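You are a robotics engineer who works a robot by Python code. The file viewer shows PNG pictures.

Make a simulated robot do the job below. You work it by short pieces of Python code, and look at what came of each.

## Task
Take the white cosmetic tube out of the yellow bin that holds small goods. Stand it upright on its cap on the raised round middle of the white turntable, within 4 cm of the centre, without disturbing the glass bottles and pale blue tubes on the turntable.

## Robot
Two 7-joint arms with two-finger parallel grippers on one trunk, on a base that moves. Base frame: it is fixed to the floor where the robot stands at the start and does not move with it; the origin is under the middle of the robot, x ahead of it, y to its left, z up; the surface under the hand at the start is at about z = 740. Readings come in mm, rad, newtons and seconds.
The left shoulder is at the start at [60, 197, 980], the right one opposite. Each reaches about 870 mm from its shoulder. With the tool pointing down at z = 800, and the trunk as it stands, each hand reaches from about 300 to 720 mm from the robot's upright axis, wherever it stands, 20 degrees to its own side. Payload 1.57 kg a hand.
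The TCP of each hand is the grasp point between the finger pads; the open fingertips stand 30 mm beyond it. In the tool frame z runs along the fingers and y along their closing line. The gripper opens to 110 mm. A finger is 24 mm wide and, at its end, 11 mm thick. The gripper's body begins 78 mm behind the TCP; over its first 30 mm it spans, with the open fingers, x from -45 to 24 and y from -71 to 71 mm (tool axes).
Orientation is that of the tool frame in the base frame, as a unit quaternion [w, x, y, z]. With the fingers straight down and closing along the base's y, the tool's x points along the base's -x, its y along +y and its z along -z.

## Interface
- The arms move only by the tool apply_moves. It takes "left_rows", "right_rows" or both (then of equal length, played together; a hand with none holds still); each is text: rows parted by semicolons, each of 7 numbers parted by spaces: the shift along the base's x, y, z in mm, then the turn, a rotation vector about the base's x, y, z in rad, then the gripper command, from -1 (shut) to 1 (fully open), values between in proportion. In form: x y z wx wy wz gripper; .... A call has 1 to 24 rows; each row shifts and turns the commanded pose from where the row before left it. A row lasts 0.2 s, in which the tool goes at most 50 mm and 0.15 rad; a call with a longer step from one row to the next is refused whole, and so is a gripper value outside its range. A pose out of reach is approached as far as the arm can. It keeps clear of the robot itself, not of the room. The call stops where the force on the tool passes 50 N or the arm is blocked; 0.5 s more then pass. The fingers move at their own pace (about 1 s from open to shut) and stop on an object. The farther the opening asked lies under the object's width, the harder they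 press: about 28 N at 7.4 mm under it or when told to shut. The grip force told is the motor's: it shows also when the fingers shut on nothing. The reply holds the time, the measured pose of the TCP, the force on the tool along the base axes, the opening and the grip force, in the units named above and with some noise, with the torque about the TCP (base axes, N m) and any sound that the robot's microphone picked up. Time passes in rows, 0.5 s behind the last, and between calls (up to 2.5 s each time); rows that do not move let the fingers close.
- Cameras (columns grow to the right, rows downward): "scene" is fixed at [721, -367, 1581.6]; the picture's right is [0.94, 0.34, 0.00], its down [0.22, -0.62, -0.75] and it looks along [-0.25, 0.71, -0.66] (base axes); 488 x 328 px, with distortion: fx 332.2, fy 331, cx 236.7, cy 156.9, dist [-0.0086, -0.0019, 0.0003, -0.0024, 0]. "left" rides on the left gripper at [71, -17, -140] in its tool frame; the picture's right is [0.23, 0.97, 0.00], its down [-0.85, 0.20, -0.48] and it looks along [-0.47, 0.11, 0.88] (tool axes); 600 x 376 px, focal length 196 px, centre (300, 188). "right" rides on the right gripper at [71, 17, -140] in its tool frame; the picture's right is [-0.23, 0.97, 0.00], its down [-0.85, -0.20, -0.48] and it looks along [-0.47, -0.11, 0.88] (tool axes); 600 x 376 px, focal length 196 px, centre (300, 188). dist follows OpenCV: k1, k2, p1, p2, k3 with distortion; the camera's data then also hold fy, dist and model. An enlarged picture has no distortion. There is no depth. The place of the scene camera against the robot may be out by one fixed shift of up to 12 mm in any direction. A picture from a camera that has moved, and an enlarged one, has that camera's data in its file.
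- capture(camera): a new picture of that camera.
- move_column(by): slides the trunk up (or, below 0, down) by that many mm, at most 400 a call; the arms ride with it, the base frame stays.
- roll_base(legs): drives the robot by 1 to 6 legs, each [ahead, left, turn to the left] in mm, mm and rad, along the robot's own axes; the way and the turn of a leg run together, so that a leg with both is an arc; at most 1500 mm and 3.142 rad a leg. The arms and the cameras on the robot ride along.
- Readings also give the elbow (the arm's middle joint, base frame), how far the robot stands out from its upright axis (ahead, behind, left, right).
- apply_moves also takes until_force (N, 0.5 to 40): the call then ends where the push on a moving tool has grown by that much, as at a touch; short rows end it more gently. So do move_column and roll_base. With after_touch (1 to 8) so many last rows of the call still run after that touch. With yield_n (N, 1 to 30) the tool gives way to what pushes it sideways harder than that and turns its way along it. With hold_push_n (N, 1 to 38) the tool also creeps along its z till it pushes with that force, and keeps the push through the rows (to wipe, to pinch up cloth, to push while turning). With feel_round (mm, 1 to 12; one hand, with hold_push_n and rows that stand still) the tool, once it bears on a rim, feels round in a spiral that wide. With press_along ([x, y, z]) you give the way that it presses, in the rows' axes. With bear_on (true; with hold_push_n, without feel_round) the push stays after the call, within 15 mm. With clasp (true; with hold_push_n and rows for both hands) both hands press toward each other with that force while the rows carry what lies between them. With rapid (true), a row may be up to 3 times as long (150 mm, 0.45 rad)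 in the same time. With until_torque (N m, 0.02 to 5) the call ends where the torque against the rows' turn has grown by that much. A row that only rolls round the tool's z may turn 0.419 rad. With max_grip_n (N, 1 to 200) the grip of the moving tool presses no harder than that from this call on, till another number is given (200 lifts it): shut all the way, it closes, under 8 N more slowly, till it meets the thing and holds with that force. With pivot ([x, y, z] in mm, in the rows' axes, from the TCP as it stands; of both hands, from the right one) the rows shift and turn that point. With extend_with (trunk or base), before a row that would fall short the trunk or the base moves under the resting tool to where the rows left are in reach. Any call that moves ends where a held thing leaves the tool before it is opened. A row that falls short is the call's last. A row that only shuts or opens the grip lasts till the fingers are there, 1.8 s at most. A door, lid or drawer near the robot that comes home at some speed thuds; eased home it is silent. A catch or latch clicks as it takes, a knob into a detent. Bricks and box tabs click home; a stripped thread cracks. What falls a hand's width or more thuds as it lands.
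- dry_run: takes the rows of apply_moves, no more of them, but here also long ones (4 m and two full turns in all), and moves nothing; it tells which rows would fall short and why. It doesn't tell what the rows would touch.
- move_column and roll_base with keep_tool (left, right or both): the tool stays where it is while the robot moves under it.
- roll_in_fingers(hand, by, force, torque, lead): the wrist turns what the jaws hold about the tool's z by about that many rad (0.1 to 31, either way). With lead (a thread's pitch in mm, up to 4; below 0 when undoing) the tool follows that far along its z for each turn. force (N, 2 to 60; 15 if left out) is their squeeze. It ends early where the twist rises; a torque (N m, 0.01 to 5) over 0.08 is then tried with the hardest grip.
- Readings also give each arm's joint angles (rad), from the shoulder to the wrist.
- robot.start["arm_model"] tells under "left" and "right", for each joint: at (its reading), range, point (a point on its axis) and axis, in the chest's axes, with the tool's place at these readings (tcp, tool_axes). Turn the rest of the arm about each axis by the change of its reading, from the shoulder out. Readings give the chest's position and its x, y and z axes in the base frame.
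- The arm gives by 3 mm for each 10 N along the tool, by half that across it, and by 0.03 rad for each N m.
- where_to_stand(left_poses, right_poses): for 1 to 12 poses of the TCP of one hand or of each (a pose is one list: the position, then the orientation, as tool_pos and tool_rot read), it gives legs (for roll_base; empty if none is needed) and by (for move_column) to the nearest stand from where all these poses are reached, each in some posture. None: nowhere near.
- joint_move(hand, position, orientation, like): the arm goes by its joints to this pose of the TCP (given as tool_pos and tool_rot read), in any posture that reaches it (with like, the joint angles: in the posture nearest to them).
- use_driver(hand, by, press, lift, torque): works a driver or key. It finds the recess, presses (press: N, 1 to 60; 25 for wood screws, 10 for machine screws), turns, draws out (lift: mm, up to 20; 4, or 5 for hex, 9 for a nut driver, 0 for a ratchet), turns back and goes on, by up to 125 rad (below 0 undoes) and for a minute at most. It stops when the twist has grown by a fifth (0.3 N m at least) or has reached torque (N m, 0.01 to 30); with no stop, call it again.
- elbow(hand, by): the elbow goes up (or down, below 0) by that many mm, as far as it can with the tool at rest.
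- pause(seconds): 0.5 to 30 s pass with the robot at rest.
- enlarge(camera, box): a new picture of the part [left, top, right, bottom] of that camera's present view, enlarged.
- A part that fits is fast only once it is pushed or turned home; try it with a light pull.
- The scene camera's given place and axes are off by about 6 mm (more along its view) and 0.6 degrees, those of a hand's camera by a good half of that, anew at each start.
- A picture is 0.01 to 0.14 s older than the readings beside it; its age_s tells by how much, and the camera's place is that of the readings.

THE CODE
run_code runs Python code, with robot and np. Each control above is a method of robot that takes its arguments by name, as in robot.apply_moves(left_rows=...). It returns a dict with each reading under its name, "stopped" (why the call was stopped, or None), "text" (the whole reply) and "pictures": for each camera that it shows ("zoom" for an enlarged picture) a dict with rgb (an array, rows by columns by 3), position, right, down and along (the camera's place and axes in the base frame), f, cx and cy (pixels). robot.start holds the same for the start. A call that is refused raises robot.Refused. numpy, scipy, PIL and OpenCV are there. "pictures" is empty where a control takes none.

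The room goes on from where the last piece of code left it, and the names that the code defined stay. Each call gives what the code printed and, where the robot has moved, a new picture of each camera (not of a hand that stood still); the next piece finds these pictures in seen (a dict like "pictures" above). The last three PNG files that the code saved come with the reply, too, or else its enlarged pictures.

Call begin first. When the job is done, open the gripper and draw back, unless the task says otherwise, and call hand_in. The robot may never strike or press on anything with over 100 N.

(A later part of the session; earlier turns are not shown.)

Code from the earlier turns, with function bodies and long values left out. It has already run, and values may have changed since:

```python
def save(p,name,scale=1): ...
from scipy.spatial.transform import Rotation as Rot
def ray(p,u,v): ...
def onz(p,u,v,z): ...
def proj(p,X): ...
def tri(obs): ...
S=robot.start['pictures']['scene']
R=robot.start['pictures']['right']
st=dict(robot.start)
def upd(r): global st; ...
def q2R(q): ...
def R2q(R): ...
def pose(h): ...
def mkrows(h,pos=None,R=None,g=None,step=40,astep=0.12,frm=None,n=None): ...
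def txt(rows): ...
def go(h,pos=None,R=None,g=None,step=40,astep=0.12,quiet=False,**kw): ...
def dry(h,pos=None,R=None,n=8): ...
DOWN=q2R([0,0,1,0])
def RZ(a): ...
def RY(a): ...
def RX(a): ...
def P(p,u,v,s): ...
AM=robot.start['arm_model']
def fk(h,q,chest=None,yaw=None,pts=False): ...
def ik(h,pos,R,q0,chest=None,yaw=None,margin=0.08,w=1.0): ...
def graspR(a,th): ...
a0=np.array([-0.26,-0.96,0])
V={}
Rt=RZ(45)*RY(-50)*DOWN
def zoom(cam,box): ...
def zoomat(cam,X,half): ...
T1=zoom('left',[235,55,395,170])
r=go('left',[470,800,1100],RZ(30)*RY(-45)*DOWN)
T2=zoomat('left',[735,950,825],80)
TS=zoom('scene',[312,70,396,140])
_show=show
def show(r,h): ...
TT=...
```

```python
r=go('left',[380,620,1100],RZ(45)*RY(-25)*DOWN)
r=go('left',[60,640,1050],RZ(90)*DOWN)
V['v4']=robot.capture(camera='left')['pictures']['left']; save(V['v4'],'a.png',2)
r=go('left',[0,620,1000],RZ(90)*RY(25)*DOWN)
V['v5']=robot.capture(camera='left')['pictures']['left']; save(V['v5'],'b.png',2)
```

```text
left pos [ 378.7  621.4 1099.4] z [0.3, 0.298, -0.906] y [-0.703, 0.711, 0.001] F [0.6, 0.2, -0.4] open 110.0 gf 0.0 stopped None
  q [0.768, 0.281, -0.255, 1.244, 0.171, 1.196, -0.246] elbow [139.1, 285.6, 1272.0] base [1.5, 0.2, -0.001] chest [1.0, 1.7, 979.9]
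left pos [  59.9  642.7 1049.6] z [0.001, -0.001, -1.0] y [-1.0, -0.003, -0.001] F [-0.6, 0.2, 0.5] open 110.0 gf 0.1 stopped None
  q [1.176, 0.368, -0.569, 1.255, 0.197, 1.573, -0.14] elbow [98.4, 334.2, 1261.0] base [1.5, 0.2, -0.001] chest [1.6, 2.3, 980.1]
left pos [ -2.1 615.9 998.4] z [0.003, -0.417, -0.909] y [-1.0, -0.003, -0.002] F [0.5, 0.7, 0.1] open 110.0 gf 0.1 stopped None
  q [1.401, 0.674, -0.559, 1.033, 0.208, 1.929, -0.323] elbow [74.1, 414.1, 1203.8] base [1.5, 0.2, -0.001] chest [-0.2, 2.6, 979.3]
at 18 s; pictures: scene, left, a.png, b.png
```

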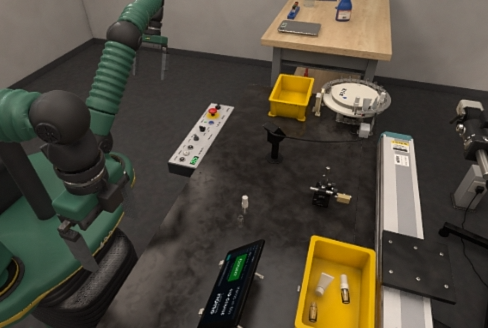

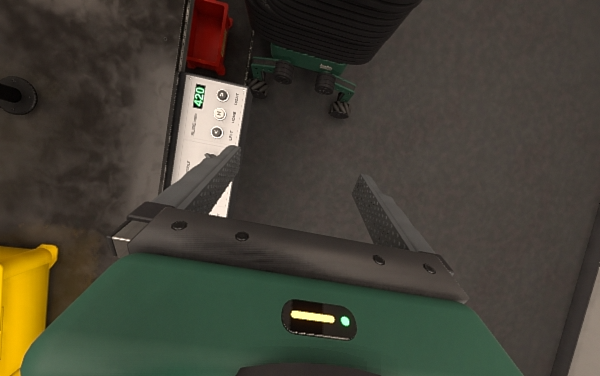

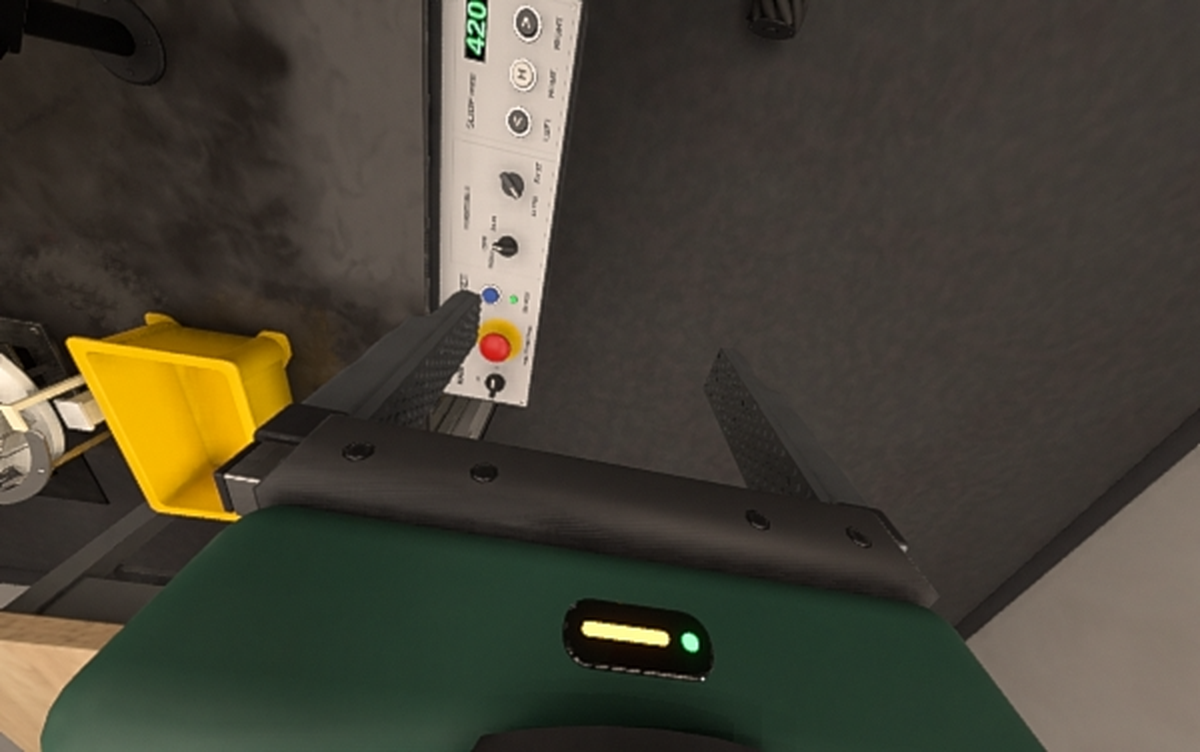

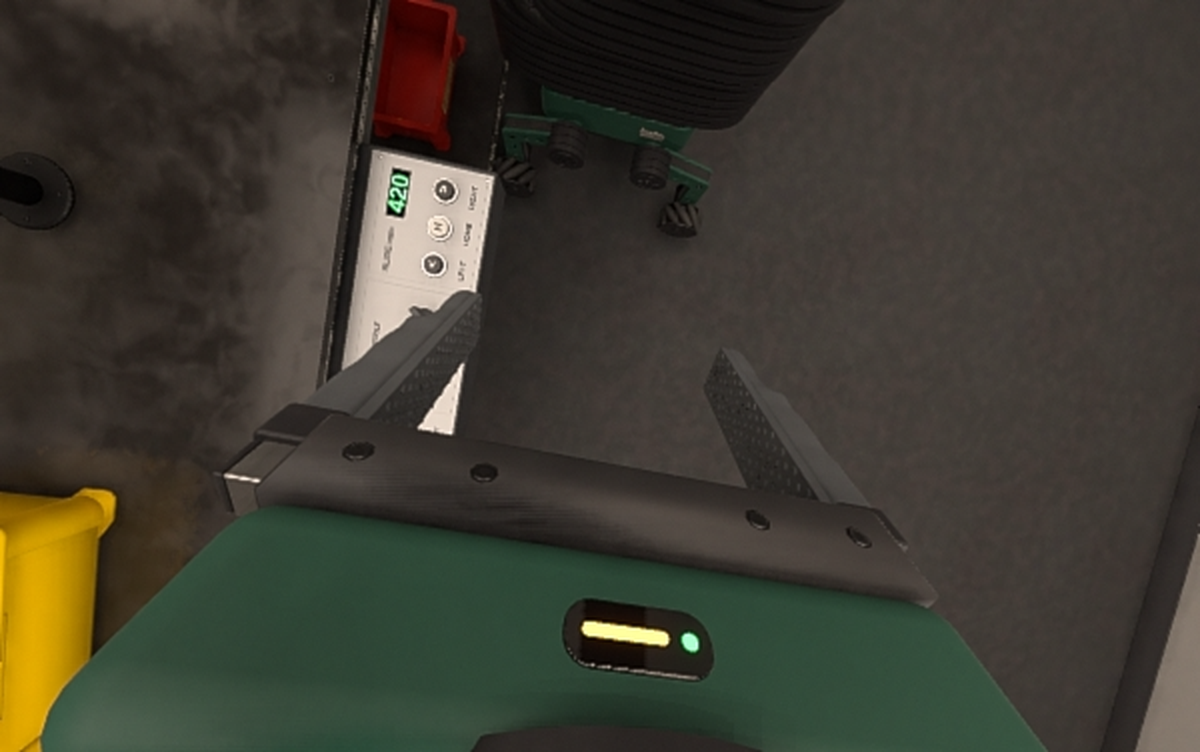

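```python
r=go('left',[120,560,1000],RZ(90)*RY(48)*DOWN)
V['v6']=robot.capture(camera='left')['pictures']['left']; save(V['v6'],'a.png',2)
B1=zoom('left',[160,0,420,200]); save(B1,'b.png',2)
print('panel',tri([P(V['v5'],373,150,2),(S,192,169)]), tri([P(V['v5'],445,191,2),P(V['v4'],528,23,2)]),tri([P(V['v5'],433,264,2),P(V['v4'],518,122,2)]))
print('wheel',onz(*P(V['v5'],679,218,2),45),onz(*P(V['v5'],515,177,2),45),onz(*P(V['v4'],775,15,2),45))
print('edge',onz(*P(V['v5'],320,380,2),740),onz(*P(V['v5'],368,10,2),740))
print('panel',onz(*P(V['v5'],495,176,2),715),onz(*P(V['v4'],527,406,2),715))
```

```text
left pos [  27.3  604.1 1000.2] z [-0.008, -0.508, -0.862] y [-1.0, 0.002, 0.008] F [0.0, -0.5, 0.1] open 110.0 gf 0.1 stopped None
  q [1.59, 0.656, -0.077, 1.009, -0.005, 2.005, -0.093] elbow [52.1, 412.8, 1203.8] base [1.5, 0.2, -0.001] chest [1.1, 2.2, 979.0]
  !! left hand out of reach, approached as far as the arm can: row 2 (row 2: joint 6 at its end (1 is at the shoulder); short by 32.0 mm and 0.105 rad)
panel (array([248.8, 448.9, 710.5]), [1.2, 1.2]) (array([168.1, 476.2, 721.1]), [0.3, 0.3]) (array([165.8, 553.7, 724.5]), [1.2, 1.2])
wheel [-227.7  184.9   45. ] [236.1 187.6  45. ] [-232.2  200.7   45. ]
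edge [245.8 692.  740. ] [260.2 335.  740. ]
panel [122.7 446.2 715. ] [110.  894.8 715. ]
at 19 s; pictures: scene, left, a.png, b.png
```

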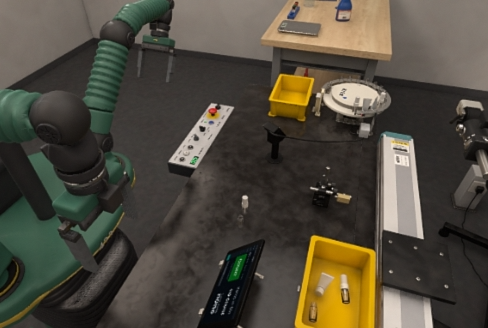

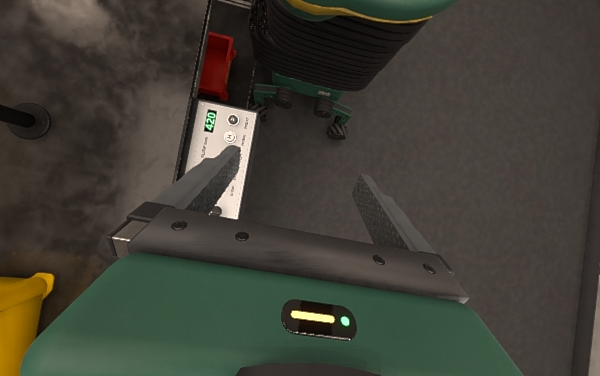

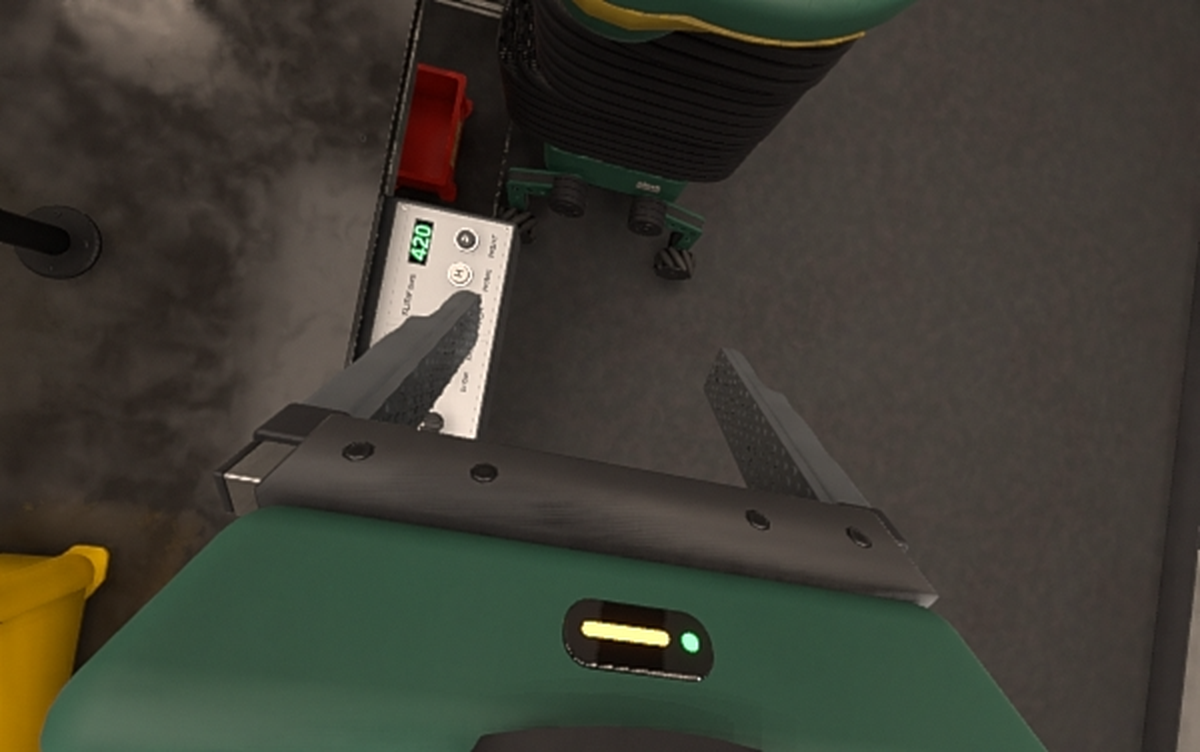

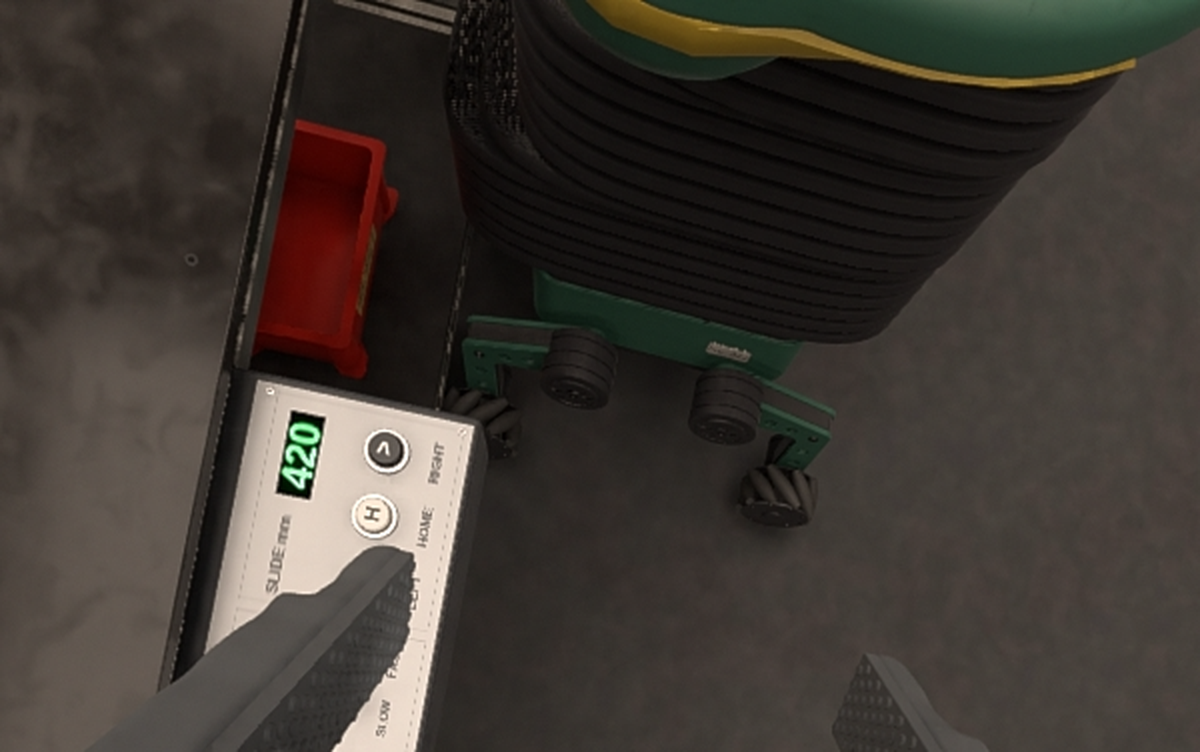

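```python
r=go('left',[150,560,1060],RZ(70)*DOWN)
r=go('left',[330,330,1080],RZ(20)*DOWN)
for q4 in (0.05,0.25,0.4,0.6,0.8,1.0):
    q=list(AM['right']['at']);q[3]=q4;p,_,pts=fk('right',q,[0,0,0],0,True);print(q4,np.linalg.norm(pts[5]-pts[1]).round(1),end='; ')
print()
print('wall',onz(*P(V['v5'],1110,750,2),0))
for px in[(505,65),(495,160)]:
    o,d=ray(*P(V['v5'],*px,2)); print('shelf',o+d*(265-o[0])/d[0],o+d*(290-o[0])/d[0])
def placeR(head,th):
    f=np.array([np.cos(np.radians(head)),np.sin(np.radians(head)),0]);c,s=np.cos(np.radians(th)),np.sin(np.radians(th));up=np.array([0,0,1.])
    z=c*f-s*up; x=c*up+s*f; return Rot.from_matrix(np.c_[x,np.cross(z,x),z])
np.set_printoptions(precision=2,suppress=True)
for th in(20,25,30):
    Rg=graspR(a0,th);p=np.array([772,110,755])-20*Rg.apply([0,0,1])
    for s7 in(-1.6,1.6):
        q,e=ik('right',p,Rg,np.array([1.5*np.sign(AM['right']['at'][0])*-1*-1,0.9,0,0.6,0,1.5,s7]),[5,150,980],90); print(th,'grasp',q,round(e,1))
    for y0 in(500,700,850):
        Rp=placeR(42,th);p=np.array([748,955,880])-20*Rp.apply([0,0,1])
        for s in(1,-1):
            q,e=ik('right',p,Rp,np.array([1.5,0.6,0,1.0,s*1.2,1.0,s*1.6]),[-120,y0,980],90); print('   place',y0,q,round(e,1))
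```

```text
left pos [ 156.   559.9 1060.5] z [0.003, 0.002, -1.0] y [-0.938, 0.348, -0.002] F [0.0, 0.1, 0.4] open 110.0 gf 0.0 stopped None
  q [1.36, 0.084, 0.045, 1.543, 0.0, 1.51, -0.096] elbow [78.2, 257.0, 1289.4] base [1.5, 0.2, -0.001] chest [1.0, 0.3, 980.9]
left pos [ 327.2  332.6 1077.9] z [0.0, -0.002, -1.0] y [-0.343, 0.939, -0.002] F [-0.2, 0.6, 0.0] open 110.0 gf 0.0 stopped None
  q [1.026, -0.173, 0.471, 1.738, 0.079, 1.559, -0.211] elbow [61.0, 168.5, 1291.9] base [1.6, 0.2, -0.001] chest [0.9, 0.2, 980.4]
0.05 621.5; 0.25 624.0; 0.4 621.7; 0.6 613.3; 0.8 598.7; 1.0 578.1; 
wall [-2235.9  1636.      0. ]
shelf [265.   32.2 234.3] [290.  -25.3 142.5]
shelf [265.  206.8 166.3] [290.  166.7  67.7]
20 grasp [-2.11 -0.23  2.49  2.08 -0.19  0.6   1.84] 217.1
20 grasp [-2.11 -0.23  2.49  2.08 -0.19  0.6   1.84] 217.1
   place 500 [ 0.94  0.97 -0.31  1.28  2.37  0.51  0.86] 0.0
   place 500 [ 1.09  0.95 -0.07  1.29 -0.76 -0.42 -2.47] 0.0
   place 700 [ 1.42  0.81 -0.12  1.58  2.07  0.77  0.75] 0.0
   place 700 [ 1.69  0.82  0.26  1.58 -1.15 -0.59 -2.53] 0.0
   place 850 [ 1.78  0.84 -0.05  1.51  1.75  0.93  0.85] 0.0
   place 850 [ 2.03  0.87  0.32  1.51 -1.58 -0.74 -2.31] 0.0
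25 grasp [-2.14 -0.23  2.49  2.09 -0.3   0.62  1.93] 223.1
25 grasp [-2.14 -0.23  2.49  2.09 -0.3   0.62  1.93] 223.1
   place 500 [ 1.01  0.95 -0.2   1.23  2.08  0.38  1.06] 0.0
   place 500 [ 1.16  0.94  0.07  1.23 -1.06 -0.26 -2.28] 0.0
   place 700 [ 1.44  0.78 -0.08  1.54  1.91  0.66  0.9 ] 0.0
   place 700 [ 1.72  0.81  0.32  1.54 -1.35 -0.46 -2.35] 0.0
   place 850 [ 1.76  0.81 -0.05  1.48  1.63  0.86  0.98] 0.0
   place 850 [ 1.97  0.83  0.26  1.48 -1.68 -0.7  -2.16] 0.0
30 grasp [ 1.16  1.5  -1.4   0.73 -2.27 -1.49 -1.58] 0.0
30 grasp [-2.17 -0.23  2.49  2.09 -0.4   0.64  2.01] 230.1
   place 500 [1.16 0.94 0.08 1.15 1.43 0.21 1.52] 0.0
   place 500 [ 1.18  0.94  0.11  1.15 -1.74 -0.19 -1.62] 0.0
   place 700 [ 1.47  0.77 -0.02  1.49  1.68  0.56  1.1 ] 0.0
   place 700 [ 1.69  0.79  0.31  1.49 -1.63 -0.4  -2.05] 0.0
   place 850 [ 1.74  0.79 -0.06  1.44  1.49  0.81  1.13] 0.0
   place 850 [ 1.9   0.8   0.18  1.44 -1.8  -0.7  -1.99] 0.0
at 23 s; pictures: scene, left
```

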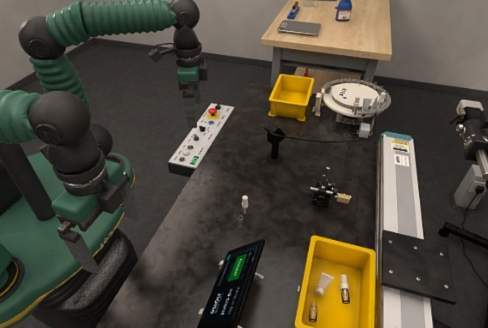

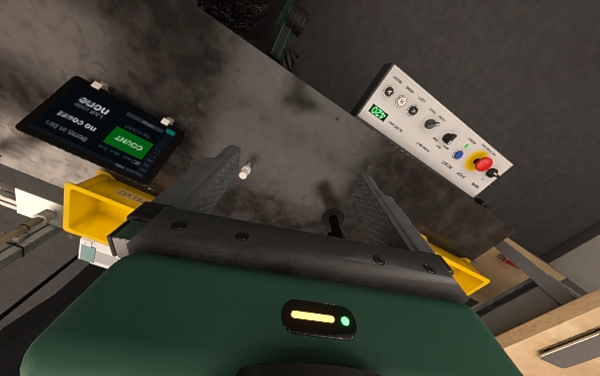

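```python
for th in(20,25,30):
    Rg=graspR(a0,th);p=np.array([772,110,755])-20*Rg.apply([0,0,1])
    for s7 in(-1.6,1.6):
        q,e=ik('right',p,Rg,np.array([1.5,0.9,0,0.6,0,1.5,s7]),[5,150,980],90); print(th,'grasp',q,round(e,1))
r=upd(robot.roll_base(legs=[[-200,0,0]])); show(r,'right')
if not r['stopped']:
    r=upd(robot.roll_base(legs=[[0,0,1.571]])); show(r,'right'); print(st['stands out'])
```

```text
20 grasp [ 0.99  1.23 -1.15  1.33 -2.49 -1.03 -1.67] 75.8
20 grasp [ 1.5   1.11 -0.22  0.86 -0.16  1.26  1.86] 0.0
25 grasp [ 1.57  0.78  0.06  1.92 -1.57  0.52 -2.92] 185.1
25 grasp [ 1.46  1.16 -0.25  0.8  -0.2   1.31  1.9 ] 0.0
30 grasp [ 1.72  0.85  0.34  1.88 -1.57  0.84 -2.92] 188.1
30 grasp [ 1.43  1.21 -0.28  0.73 -0.25  1.37  1.93] 0.0
right pos [ 170.  -101.8 1077.9] z [-0.004, -0.002, -1.0] y [0.004, 1.0, -0.002] F [0.4, 0.1, -0.5] open 110.0 gf 0.1 stopped None
  q [-0.239, -0.077, 0.063, 1.663, 0.005, 1.555, 0.3] elbow [-128.4, -192.3, 1290.9] base [-198.6, 1.0, -0.004] chest [-196.2, -0.3, 978.6]
right pos [ -98.5  367.4 1079. ] z [0.001, -0.001, -1.0] y [-1.0, -0.0, -0.001] F [-0.8, 0.0, -0.1] open 110.0 gf 0.0 stopped None
  q [-0.239, -0.077, 0.063, 1.663, 0.003, 1.555, 0.302] elbow [-5.6, 70.6, 1291.5] base [-197.6, -2.3, 1.571] chest [-199.8, 0.4, 979.1]
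[414.0, 326.0, 406.0, 300.0]
at 29 s; pictures: scene, right, left
```

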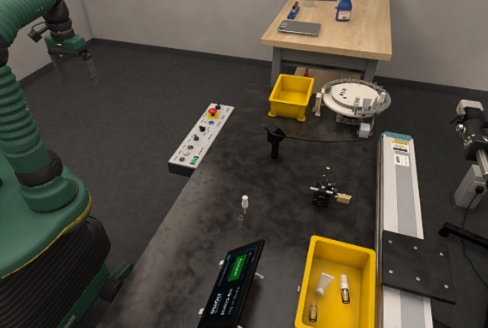

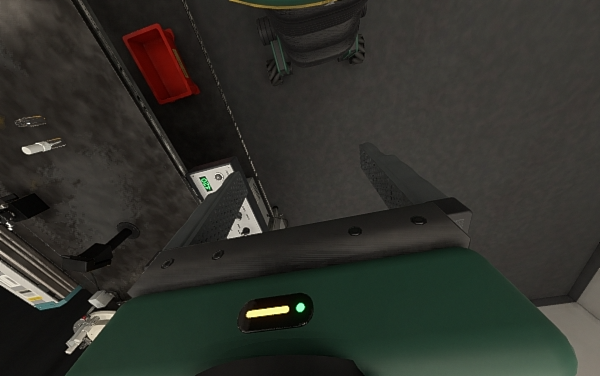

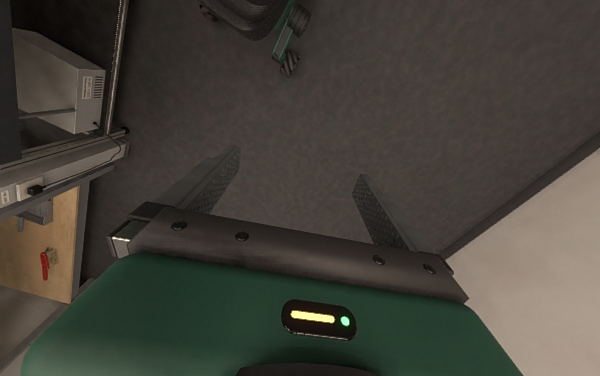

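```python
V['r1']=seen['right']
Zb=zoom('right',[160,0,380,138]); save(Zb,'a.png',2)
def line_xz(obs):
    A=[];b=[]
    for o_ in obs:
        o,d=ray(*o_); n=np.array([d[2],-d[0]]);n/=np.linalg.norm(n);A.append(n);b.append(n@o[[0,2]])
    return np.linalg.lstsq(np.array(A),np.array(b),rcond=None)[0]
print('shelf',line_xz([(V['r1'],184,0),(V['r1'],231,112),P(V['v5'],505,65,2),P(V['v5'],495,160,2),P(V['v6'],512,125,2)]))
print('top',line_xz([(V['r1'],83,0),(V['r1'],183,177),P(V['v5'],320,380,2),P(V['v5'],368,10,2),(R,400,36)]))
```

```text
shelf [286.16 111.54]
top [262.02 718.42]
at 29 s; pictures: a.png
```

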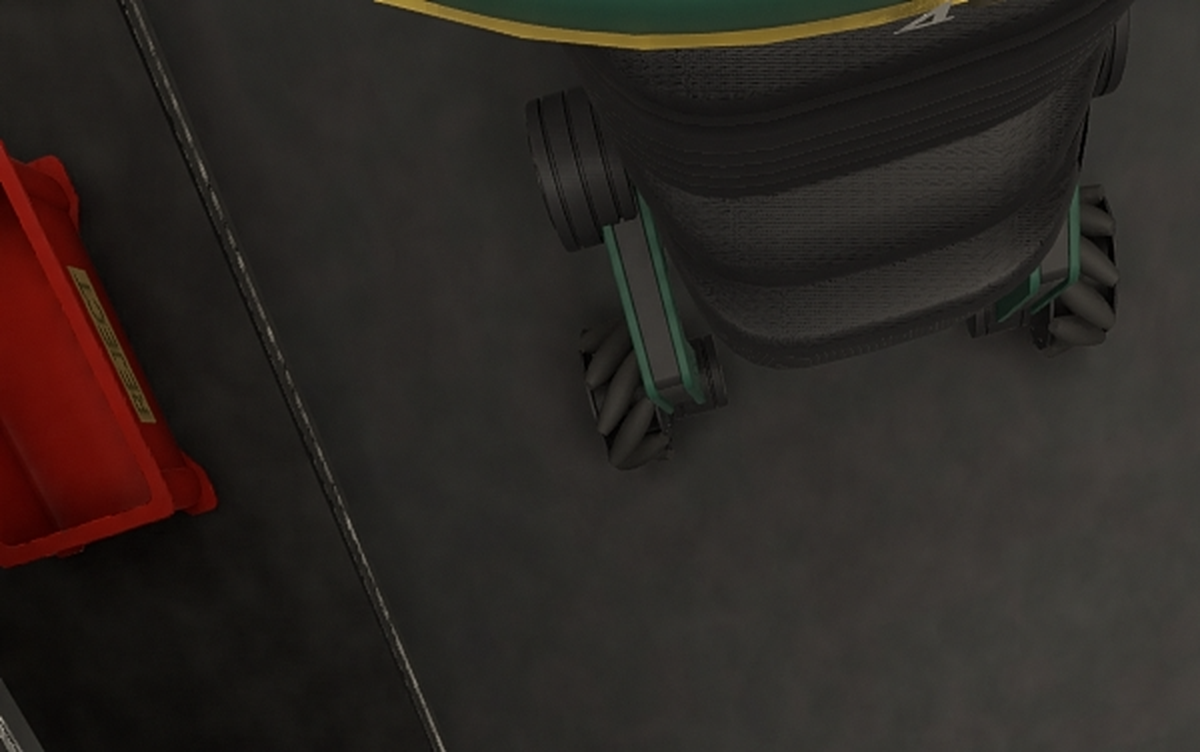

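```python
b=np.array(st['robot x, y, heading'])
for n,px,z in[('wheel',(582,370),50),('wheel front',(620,466),50),('hip',(528,110),230),('hip',(528,110),300),('lwheel',(1114,230),50),('bellows front',(800,366),300),('bellows front',(800,366),450),('bellows front',(800,366),600),('b2',(760,285),600),('b3',(720,195),700)]:
    print(n,onz(*P(Zb,*px,2),z)-[b[0],b[1],0])
r=upd(robot.roll_base(legs=[[120,-140,0]])); show(r,'right'); print(st['stands out'])
```

```text
wheel [234.2  197.54  50.  ]
wheel front [222.71 281.9   50.  ]
hip [199.53  51.65 230.  ]
hip [191.19  69.13 300.  ]
lwheel [-257.92  203.93   50.  ]
bellows front [ 45.08 253.25 300.  ]
bellows front [ 51.05 260.65 450.  ]
bellows front [ 57.03 268.05 600.  ]
b2 [ 68.67 231.33 600.  ]
b3 [ 79.28 210.46 700.  ]
right pos [  42.9  488.6 1077.2] z [-0.003, -0.003, -1.0] y [-1.0, 0.003, 0.003] F [-0.2, 1.0, 0.6] open 110.0 gf 0.1 stopped None
  q [-0.237, -0.077, 0.063, 1.665, 0.005, 1.555, 0.3] elbow [133.6, 191.4, 1290.6] base [-57.2, 123.0, 1.571] chest [-58.8, 121.0, 979.4]
[413.0, 326.0, 403.0, 308.0]
at 31 s; pictures: scene, right, left
```

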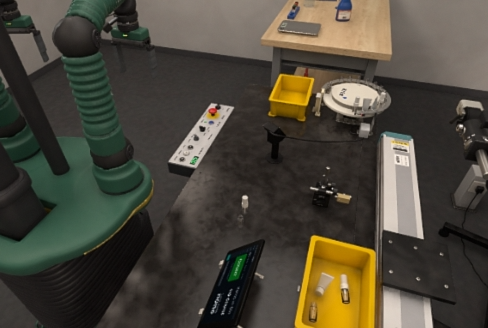

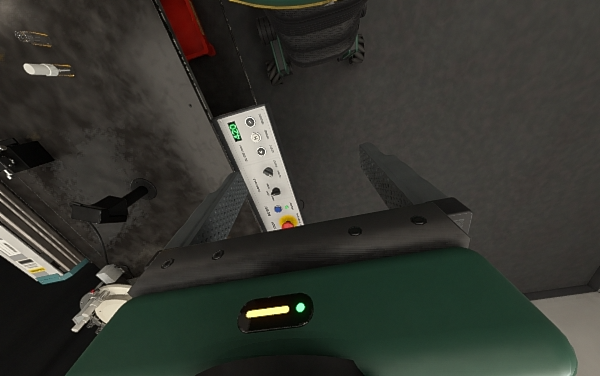

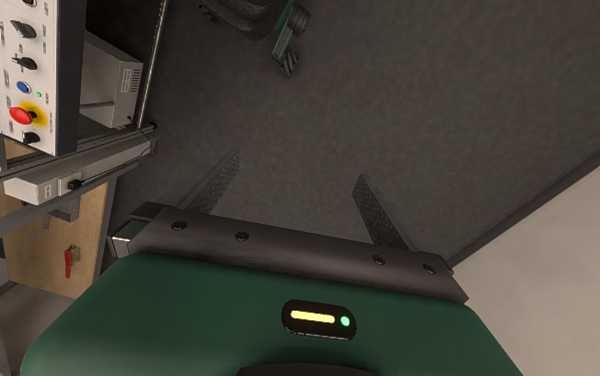

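```python
r=upd(robot.roll_base(legs=[[0,-60,0]])); show(r,'right')
if not r['stopped']:
    r=go('right',[350,400,1060],RZ(45)*DOWN)
    r=go('right',[560,220,1040],RZ(-15)*DOWN)
```

```text
right pos [ 120.7  488.4 1077.7] z [-0.017, 0.0, -1.0] y [-1.0, 0.006, 0.017] F [1.1, 1.0, -0.3] open 110.0 gf 0.1 stopped None
  q [-0.239, -0.077, 0.065, 1.663, 0.005, 1.555, 0.304] elbow [199.0, 191.2, 1291.6] base [5.6, 121.3, 1.565] chest [17.5, 122.0, 978.5]
right pos [ 339.5  399.9 1062.2] z [0.007, -0.012, -1.0] y [-0.706, 0.708, -0.014] F [-0.2, -0.8, 0.8] open 110.0 gf 0.1 stopped None
  q [0.122, -0.3, -0.325, 1.908, -0.106, 1.525, 0.354] elbow [202.2, 118.4, 1288.2] base [5.1, 121.3, 1.565] chest [3.2, 120.7, 979.5]
right pos [ 559.4  217.8 1040.2] z [0.003, -0.006, -1.0] y [0.256, 0.967, -0.005] F [-0.9, -0.3, -0.5] open 110.0 gf 0.1 stopped None
  q [0.646, 0.056, -0.853, 1.66, 0.038, 1.44, 0.325] elbow [247.1, 198.5, 1290.6] base [5.3, 121.3, 1.565] chest [4.2, 123.0, 977.9]
at 38 s; pictures: scene, right, left
```

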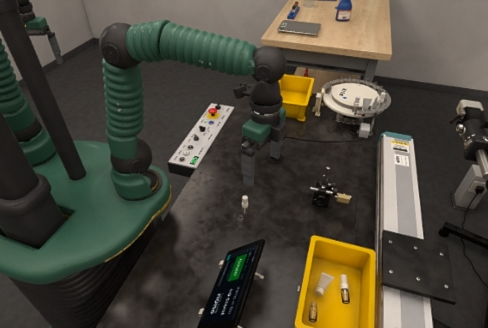

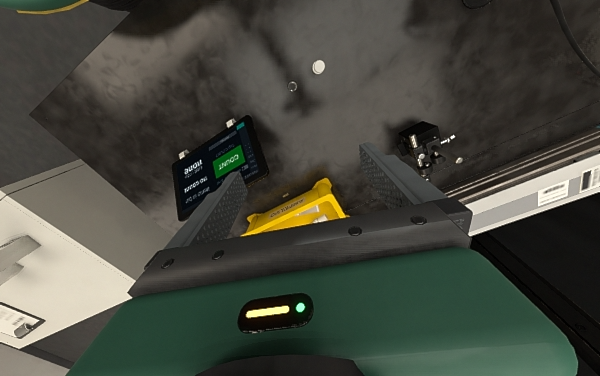

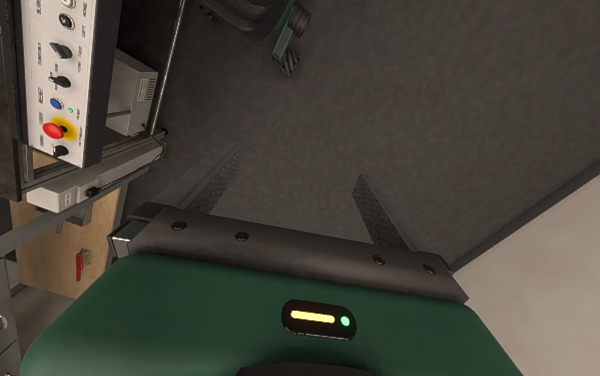

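```python
r=go('right',[700,120,980],graspR(a0,5))
upd(robot.pause(seconds=1))
G1=zoomat('right',[775,120,755],60); save(G1,'a.png',2); V['g1']=robot.capture(camera='right')['pictures']['right']
r=go('right',[770,30,900],graspR(a0,5))
upd(robot.pause(seconds=1))
G2=zoomat('right',[775,120,755],70); save(G2,'b.png',2); V['g2']=robot.capture(camera='right')['pictures']['right']
r=go('right',[770,150,890],graspR(a0,25))
upd(robot.pause(seconds=1))
G3=zoomat('right',[775,120,755],70); save(G3,'c.png',2); V['g3']=robot.capture(camera='right')['pictures']['right']
```

```text
right pos [698.7 122.3 980.4] z [-0.022, -0.083, -0.996] y [0.965, -0.261, -0.0] F [-0.1, -0.1, -0.2] open 110.0 gf 0.0 stopped None
  q [1.1, 0.733, -1.031, 1.154, 0.527, 1.543, 1.405] elbow [410.5, 251.9, 1196.8] base [5.3, 121.3, 1.565] chest [6.1, 121.5, 978.5]
right pos [767.5  31.5 897.6] z [-0.024, -0.084, -0.996] y [0.965, -0.261, -0.001] F [0.4, 1.3, -0.8] open 110.0 gf 0.0 stopped None
  q [1.511, 1.063, -0.892, 0.702, 0.665, 1.569, 1.367] elbow [482.6, 168.3, 1108.7] base [5.2, 121.3, 1.565] chest [6.3, 121.5, 978.5]
right pos [768.8 150.7 890.8] z [-0.108, -0.407, -0.907] y [0.965, -0.263, 0.004] F [-0.1, 0.4, 0.1] open 110.0 gf 0.1 stopped None
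  q [1.168, 1.162, -1.014, 0.658, 0.461, 1.632, 1.676] elbow [483.1, 267.9, 1085.4] base [5.3, 121.4, 1.566] chest [6.0, 122.1, 979.1]
at 48 s; pictures: scene, right, a.png, b.png, c.png
```

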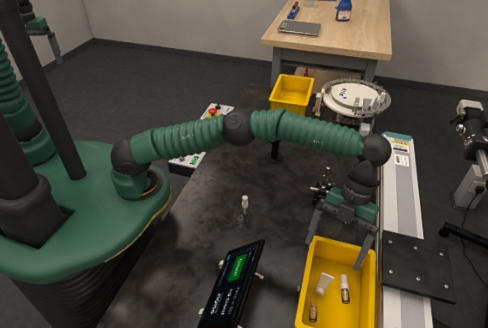

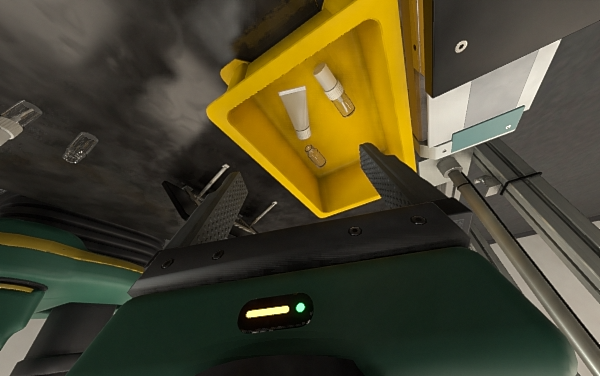

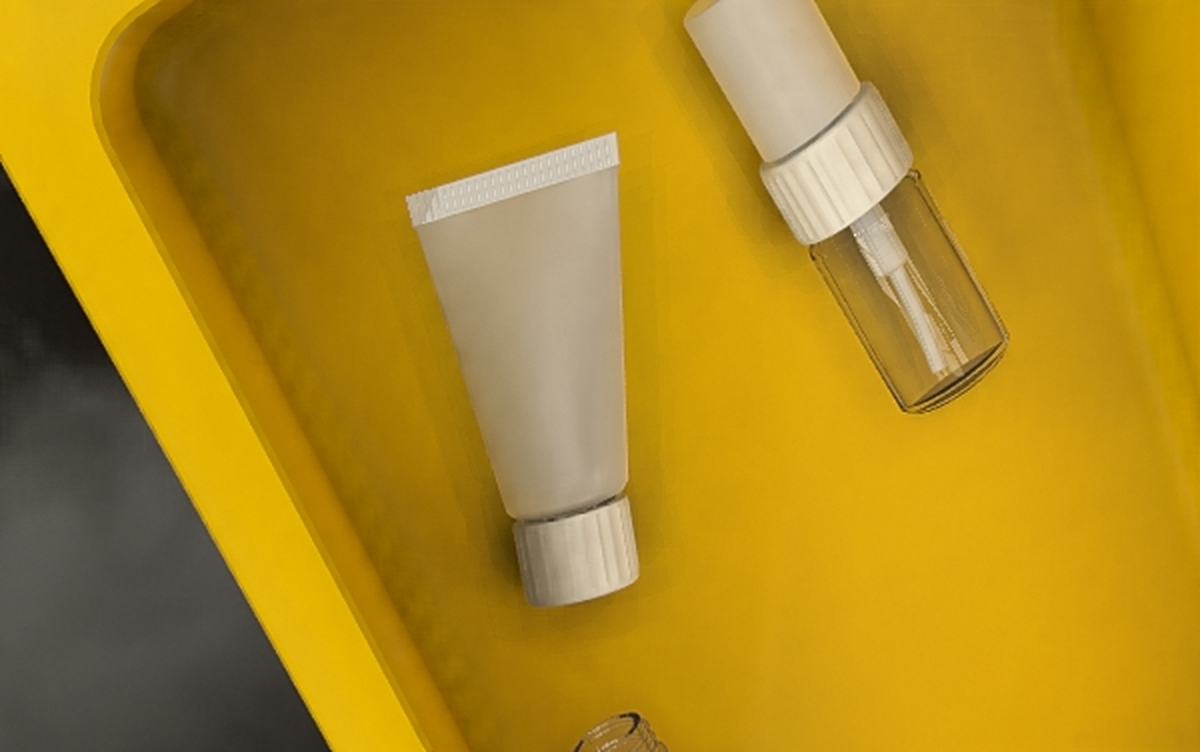

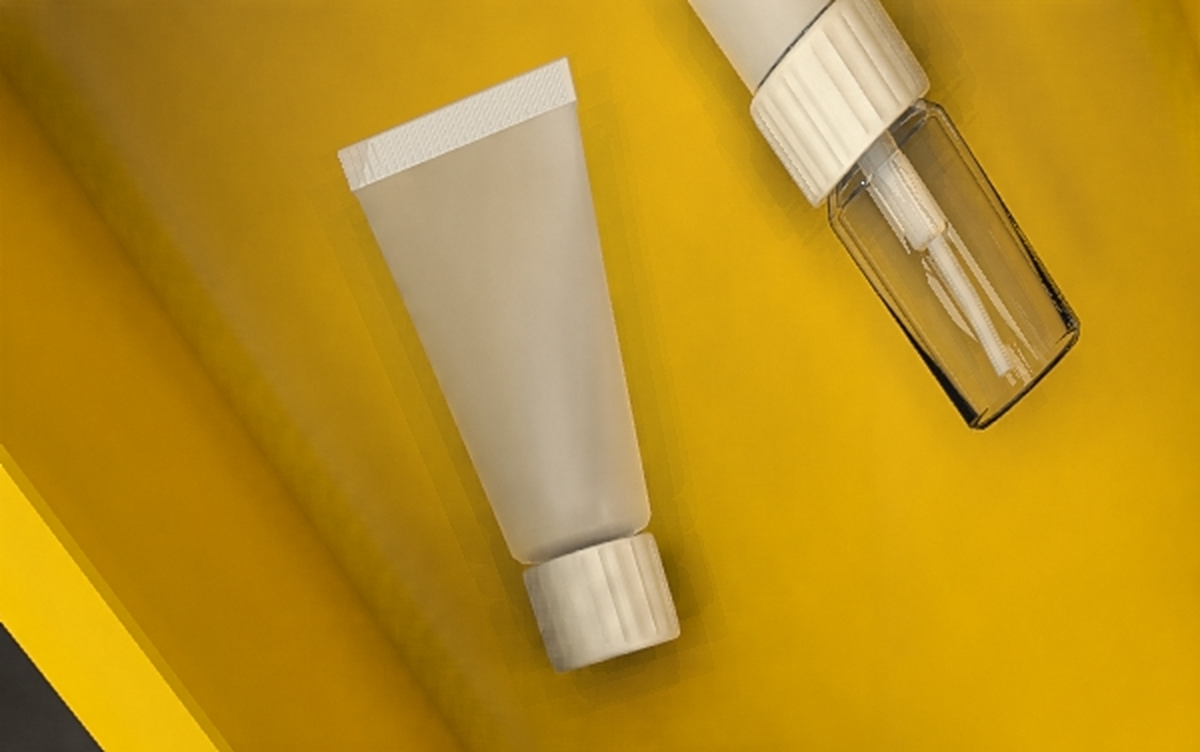

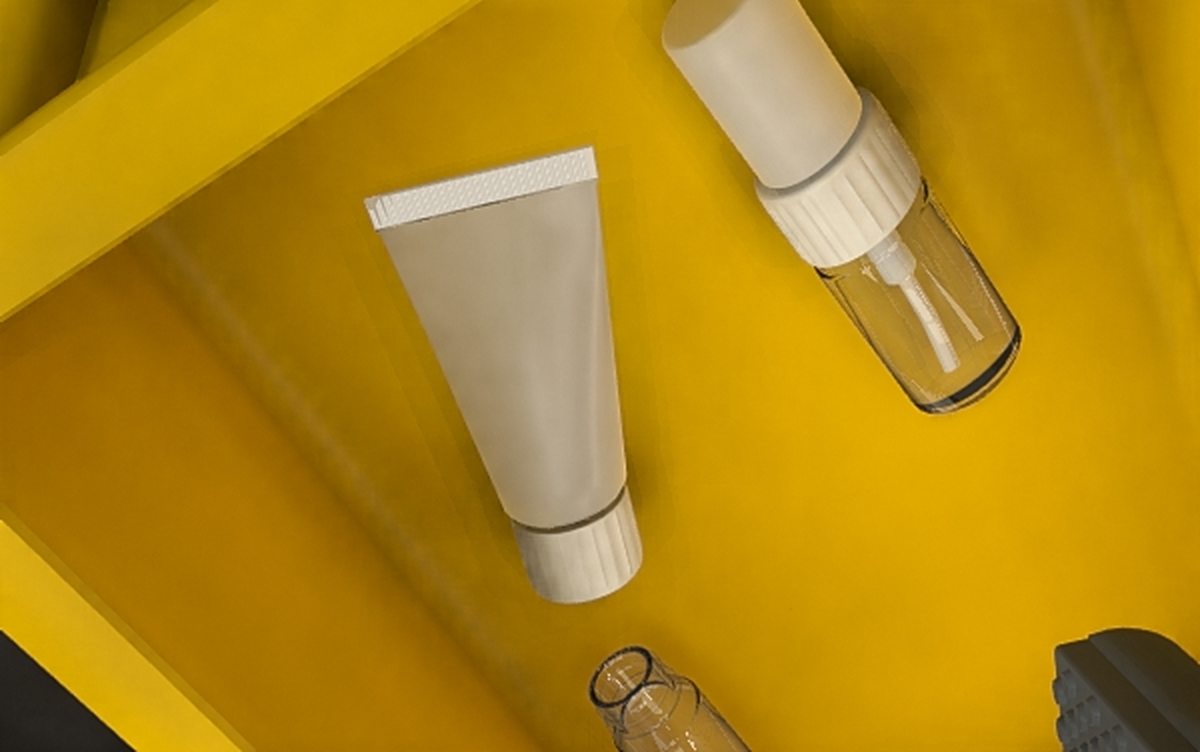

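```python
def T3(a,b,c): return tri([P(G1,*a,2),P(G2,*b,2),P(G3,*c,2)])
c1=T3((406,196),(337,152),(364,199)); c2=T3((616,132),(567,58),(593,146)); print(c1,c2,np.linalg.norm(c1[0]-c2[0]))
print('crimp in',T3((415,227),(352,191),(376,231)),T3((619,164),(576,100),(598,179)))
print('shoulder L,R',T3((513,518),(524,567),(511,518)),T3((628,492),(651,530),(627,484)))
print('capend L,R',T3((527,598),(555,668),(529,582)),T3((639,572),(681,630),(643,553)))
print('spray collar L',T3((761,172),(751,105),(755,190)),T3((809,247),(821,207),(815,268)))
print('bottle mouth',tri([P(G1,607,735,2),P(G3,620,676,2)]))
for k,n in(('g1','a.png'),('g2','b.png'),('g3','c.png')): save(V[k],n,2)
```

```text
(array([757.11, 158.53, 747.74]), [0.9, 0.7, 0.5]) (array([789.86, 151.22, 752.83]), [0.8, 0.6, 0.4]) 33.93462107477609
crimp in (array([756.42, 154.05, 748.77]), [1.0, 0.7, 0.6]) (array([788.54, 147.05, 753.52]), [0.8, 0.6, 0.5])
shoulder L,R (array([752.32, 106.44, 757.59]), [1.1, 0.8, 0.5]) (array([771.24, 101.28, 756.61]), [0.9, 0.8, 0.5])
capend L,R (array([748.91,  93.24, 757.74]), [1.2, 0.9, 0.6]) (array([768.08,  88.26, 757.66]), [0.9, 0.6, 0.5])
spray collar L (array([807.84, 135.58, 755.77]), [0.7, 0.3, 0.6]) (array([810.88, 122.06, 758.32]), [0.6, 0.5, 0.1])
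bottle mouth (array([752.81,  64.46, 756.45]), [0.6, 0.6])
at 48 s; pictures: a.png, b.png, c.png
```

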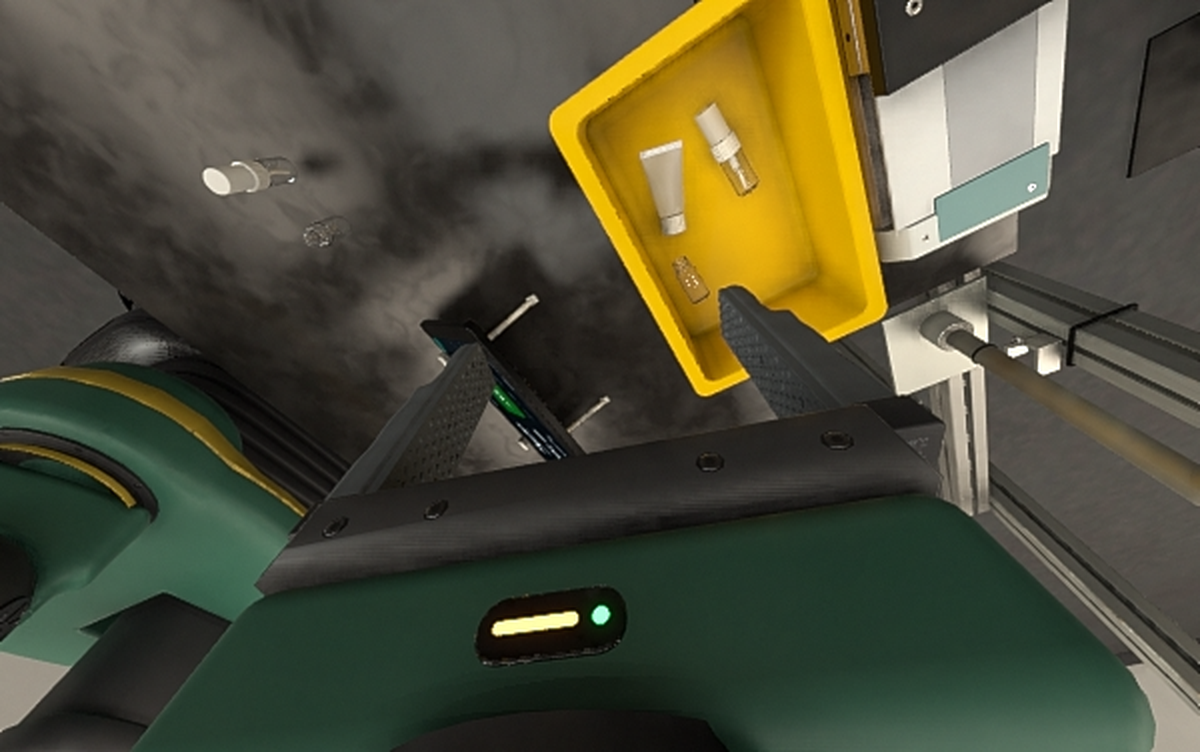

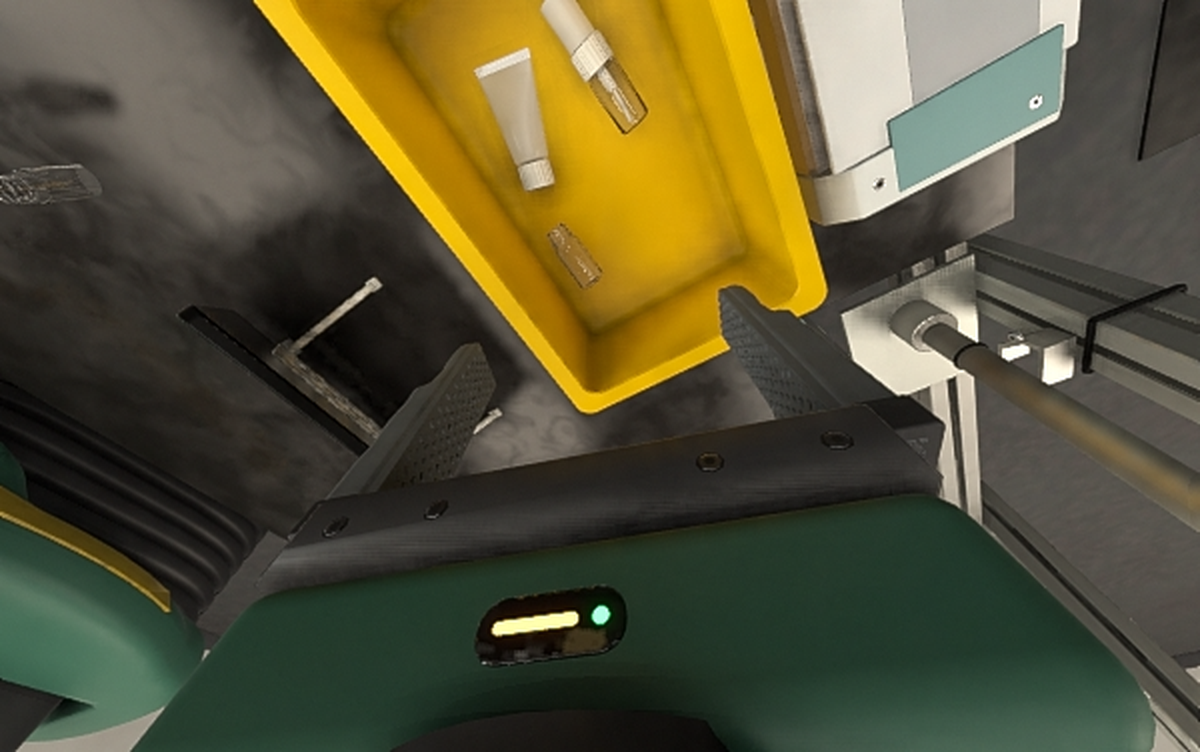

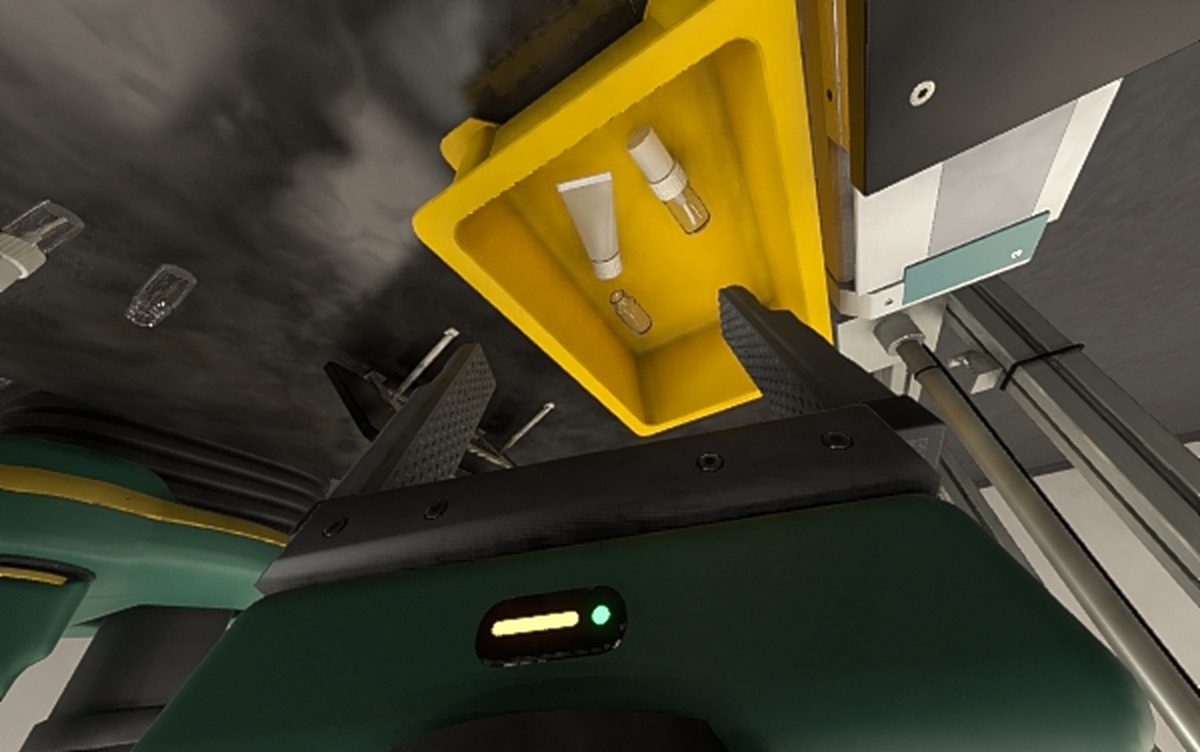

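```python
g1,g2,g3=V['g1'],V['g2'],V['g3']
print('out near +y',tri([P(g1,553,115,2),P(g3,414,222,2)]))
print('in near +y',tri([P(g1,588,120,2),P(g3,457,228,2)]))
print('out near -y',tri([P(g1,703,395,2),P(g2,592,412,2),P(g3,645,435,2)]))
print('floor near -y',tri([P(g2,597,333,2),P(g3,638,352,2)]))
print('out far -y',tri([P(g1,884,315,2),P(g2,825,302,2)]))
for zr in (820,826):
    print(zr,'near inner edge',onz(*P(G1,110,150,2),zr),onz(*P(G1,420,750,2),zr),onz(*P(G2,0,462,2),zr),onz(*P(G2,215,750,2),zr),onz(*P(G3,0,520,2),zr),onz(*P(G3,235,750,2),zr))
    print(zr,'+y inner edge',onz(*P(G3,0,320,2),zr),onz(*P(G3,470,0,2),zr),onz(*P(g1,620,95,2),zr),onz(*P(g1,730,22,2),zr))
print('floor edge',onz(*P(G2,0,75,2),748),onz(*P(G2,470,750,2),748),onz(*P(G3,150,240,2),748),onz(*P(G3,540,740,2),748))
print('near rim line',line_xz([P(G1,260,450,2),P(G2,215,750,2),P(G3,0,520,2)]))
print('carriage',tri([P(g1,913,7,2),P(g3,922,93,2)]),tri([P(g1,886,96,2),P(g3,866,194,2)]))
print('rod',tri([P(g1,980,352,2),P(g2,966,355,2),P(g3,927,372,2)]))
```

```text
out near +y (array([715.13, 210.93, 828.07]), [0.6, 0.6])
in near +y (array([731.49, 199.97, 831.88]), [2.2, 2.2])
out near -y (array([722.49, -38.91, 822.47]), [1.7, 1.4, 0.7])
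floor near -y (array([734.86, -27.16, 738.66]), [0.2, 0.2])
out far -y (array([882.01, -37.27, 817.89]), [1.1, 1.1])
820 near inner edge [722.09 189.16 820.  ] [724.31  99.47 820.  ] [719.95 141.06 820.  ] [720.89 107.32 820.  ] [717.59 180.13 820.  ] [718.99 135.95 820.  ]
820 +y inner edge [734.42 199.05 820.  ] [792.58 201.64 820.  ] [756.09 200.06 820.  ] [825.73 200.55 820.  ]
826 near inner edge [722.35 189.35 826.  ] [724.52 101.49 826.  ] [722.33 140.08 826.  ] [723.25 107.29 826.  ] [721.04 183.16 826.  ] [722.38 140.54 826.  ]
826 +y inner edge [737.27 201.4  826.  ] [793.37 203.9  826.  ] [755.65 200.02 826.  ] [823.86 200.5  826.  ]
floor edge [722.94 185.21 748.  ] [727.9   88.48 748.  ] [726.87 169.49 748.  ] [729.53  51.24 748.  ]
near rim line [723.15 828.34]
carriage (array([908.58, 160.29, 835.34]), [0.0, 0.0]) (array([892.4 , 125.59, 833.55]), [0.0, 0.0])
rod (array([ 972.42, -143.72,  794.16]), [1.5, 1.6, 1.1])
at 48 s; pictures: none, as the robot has not moved
```

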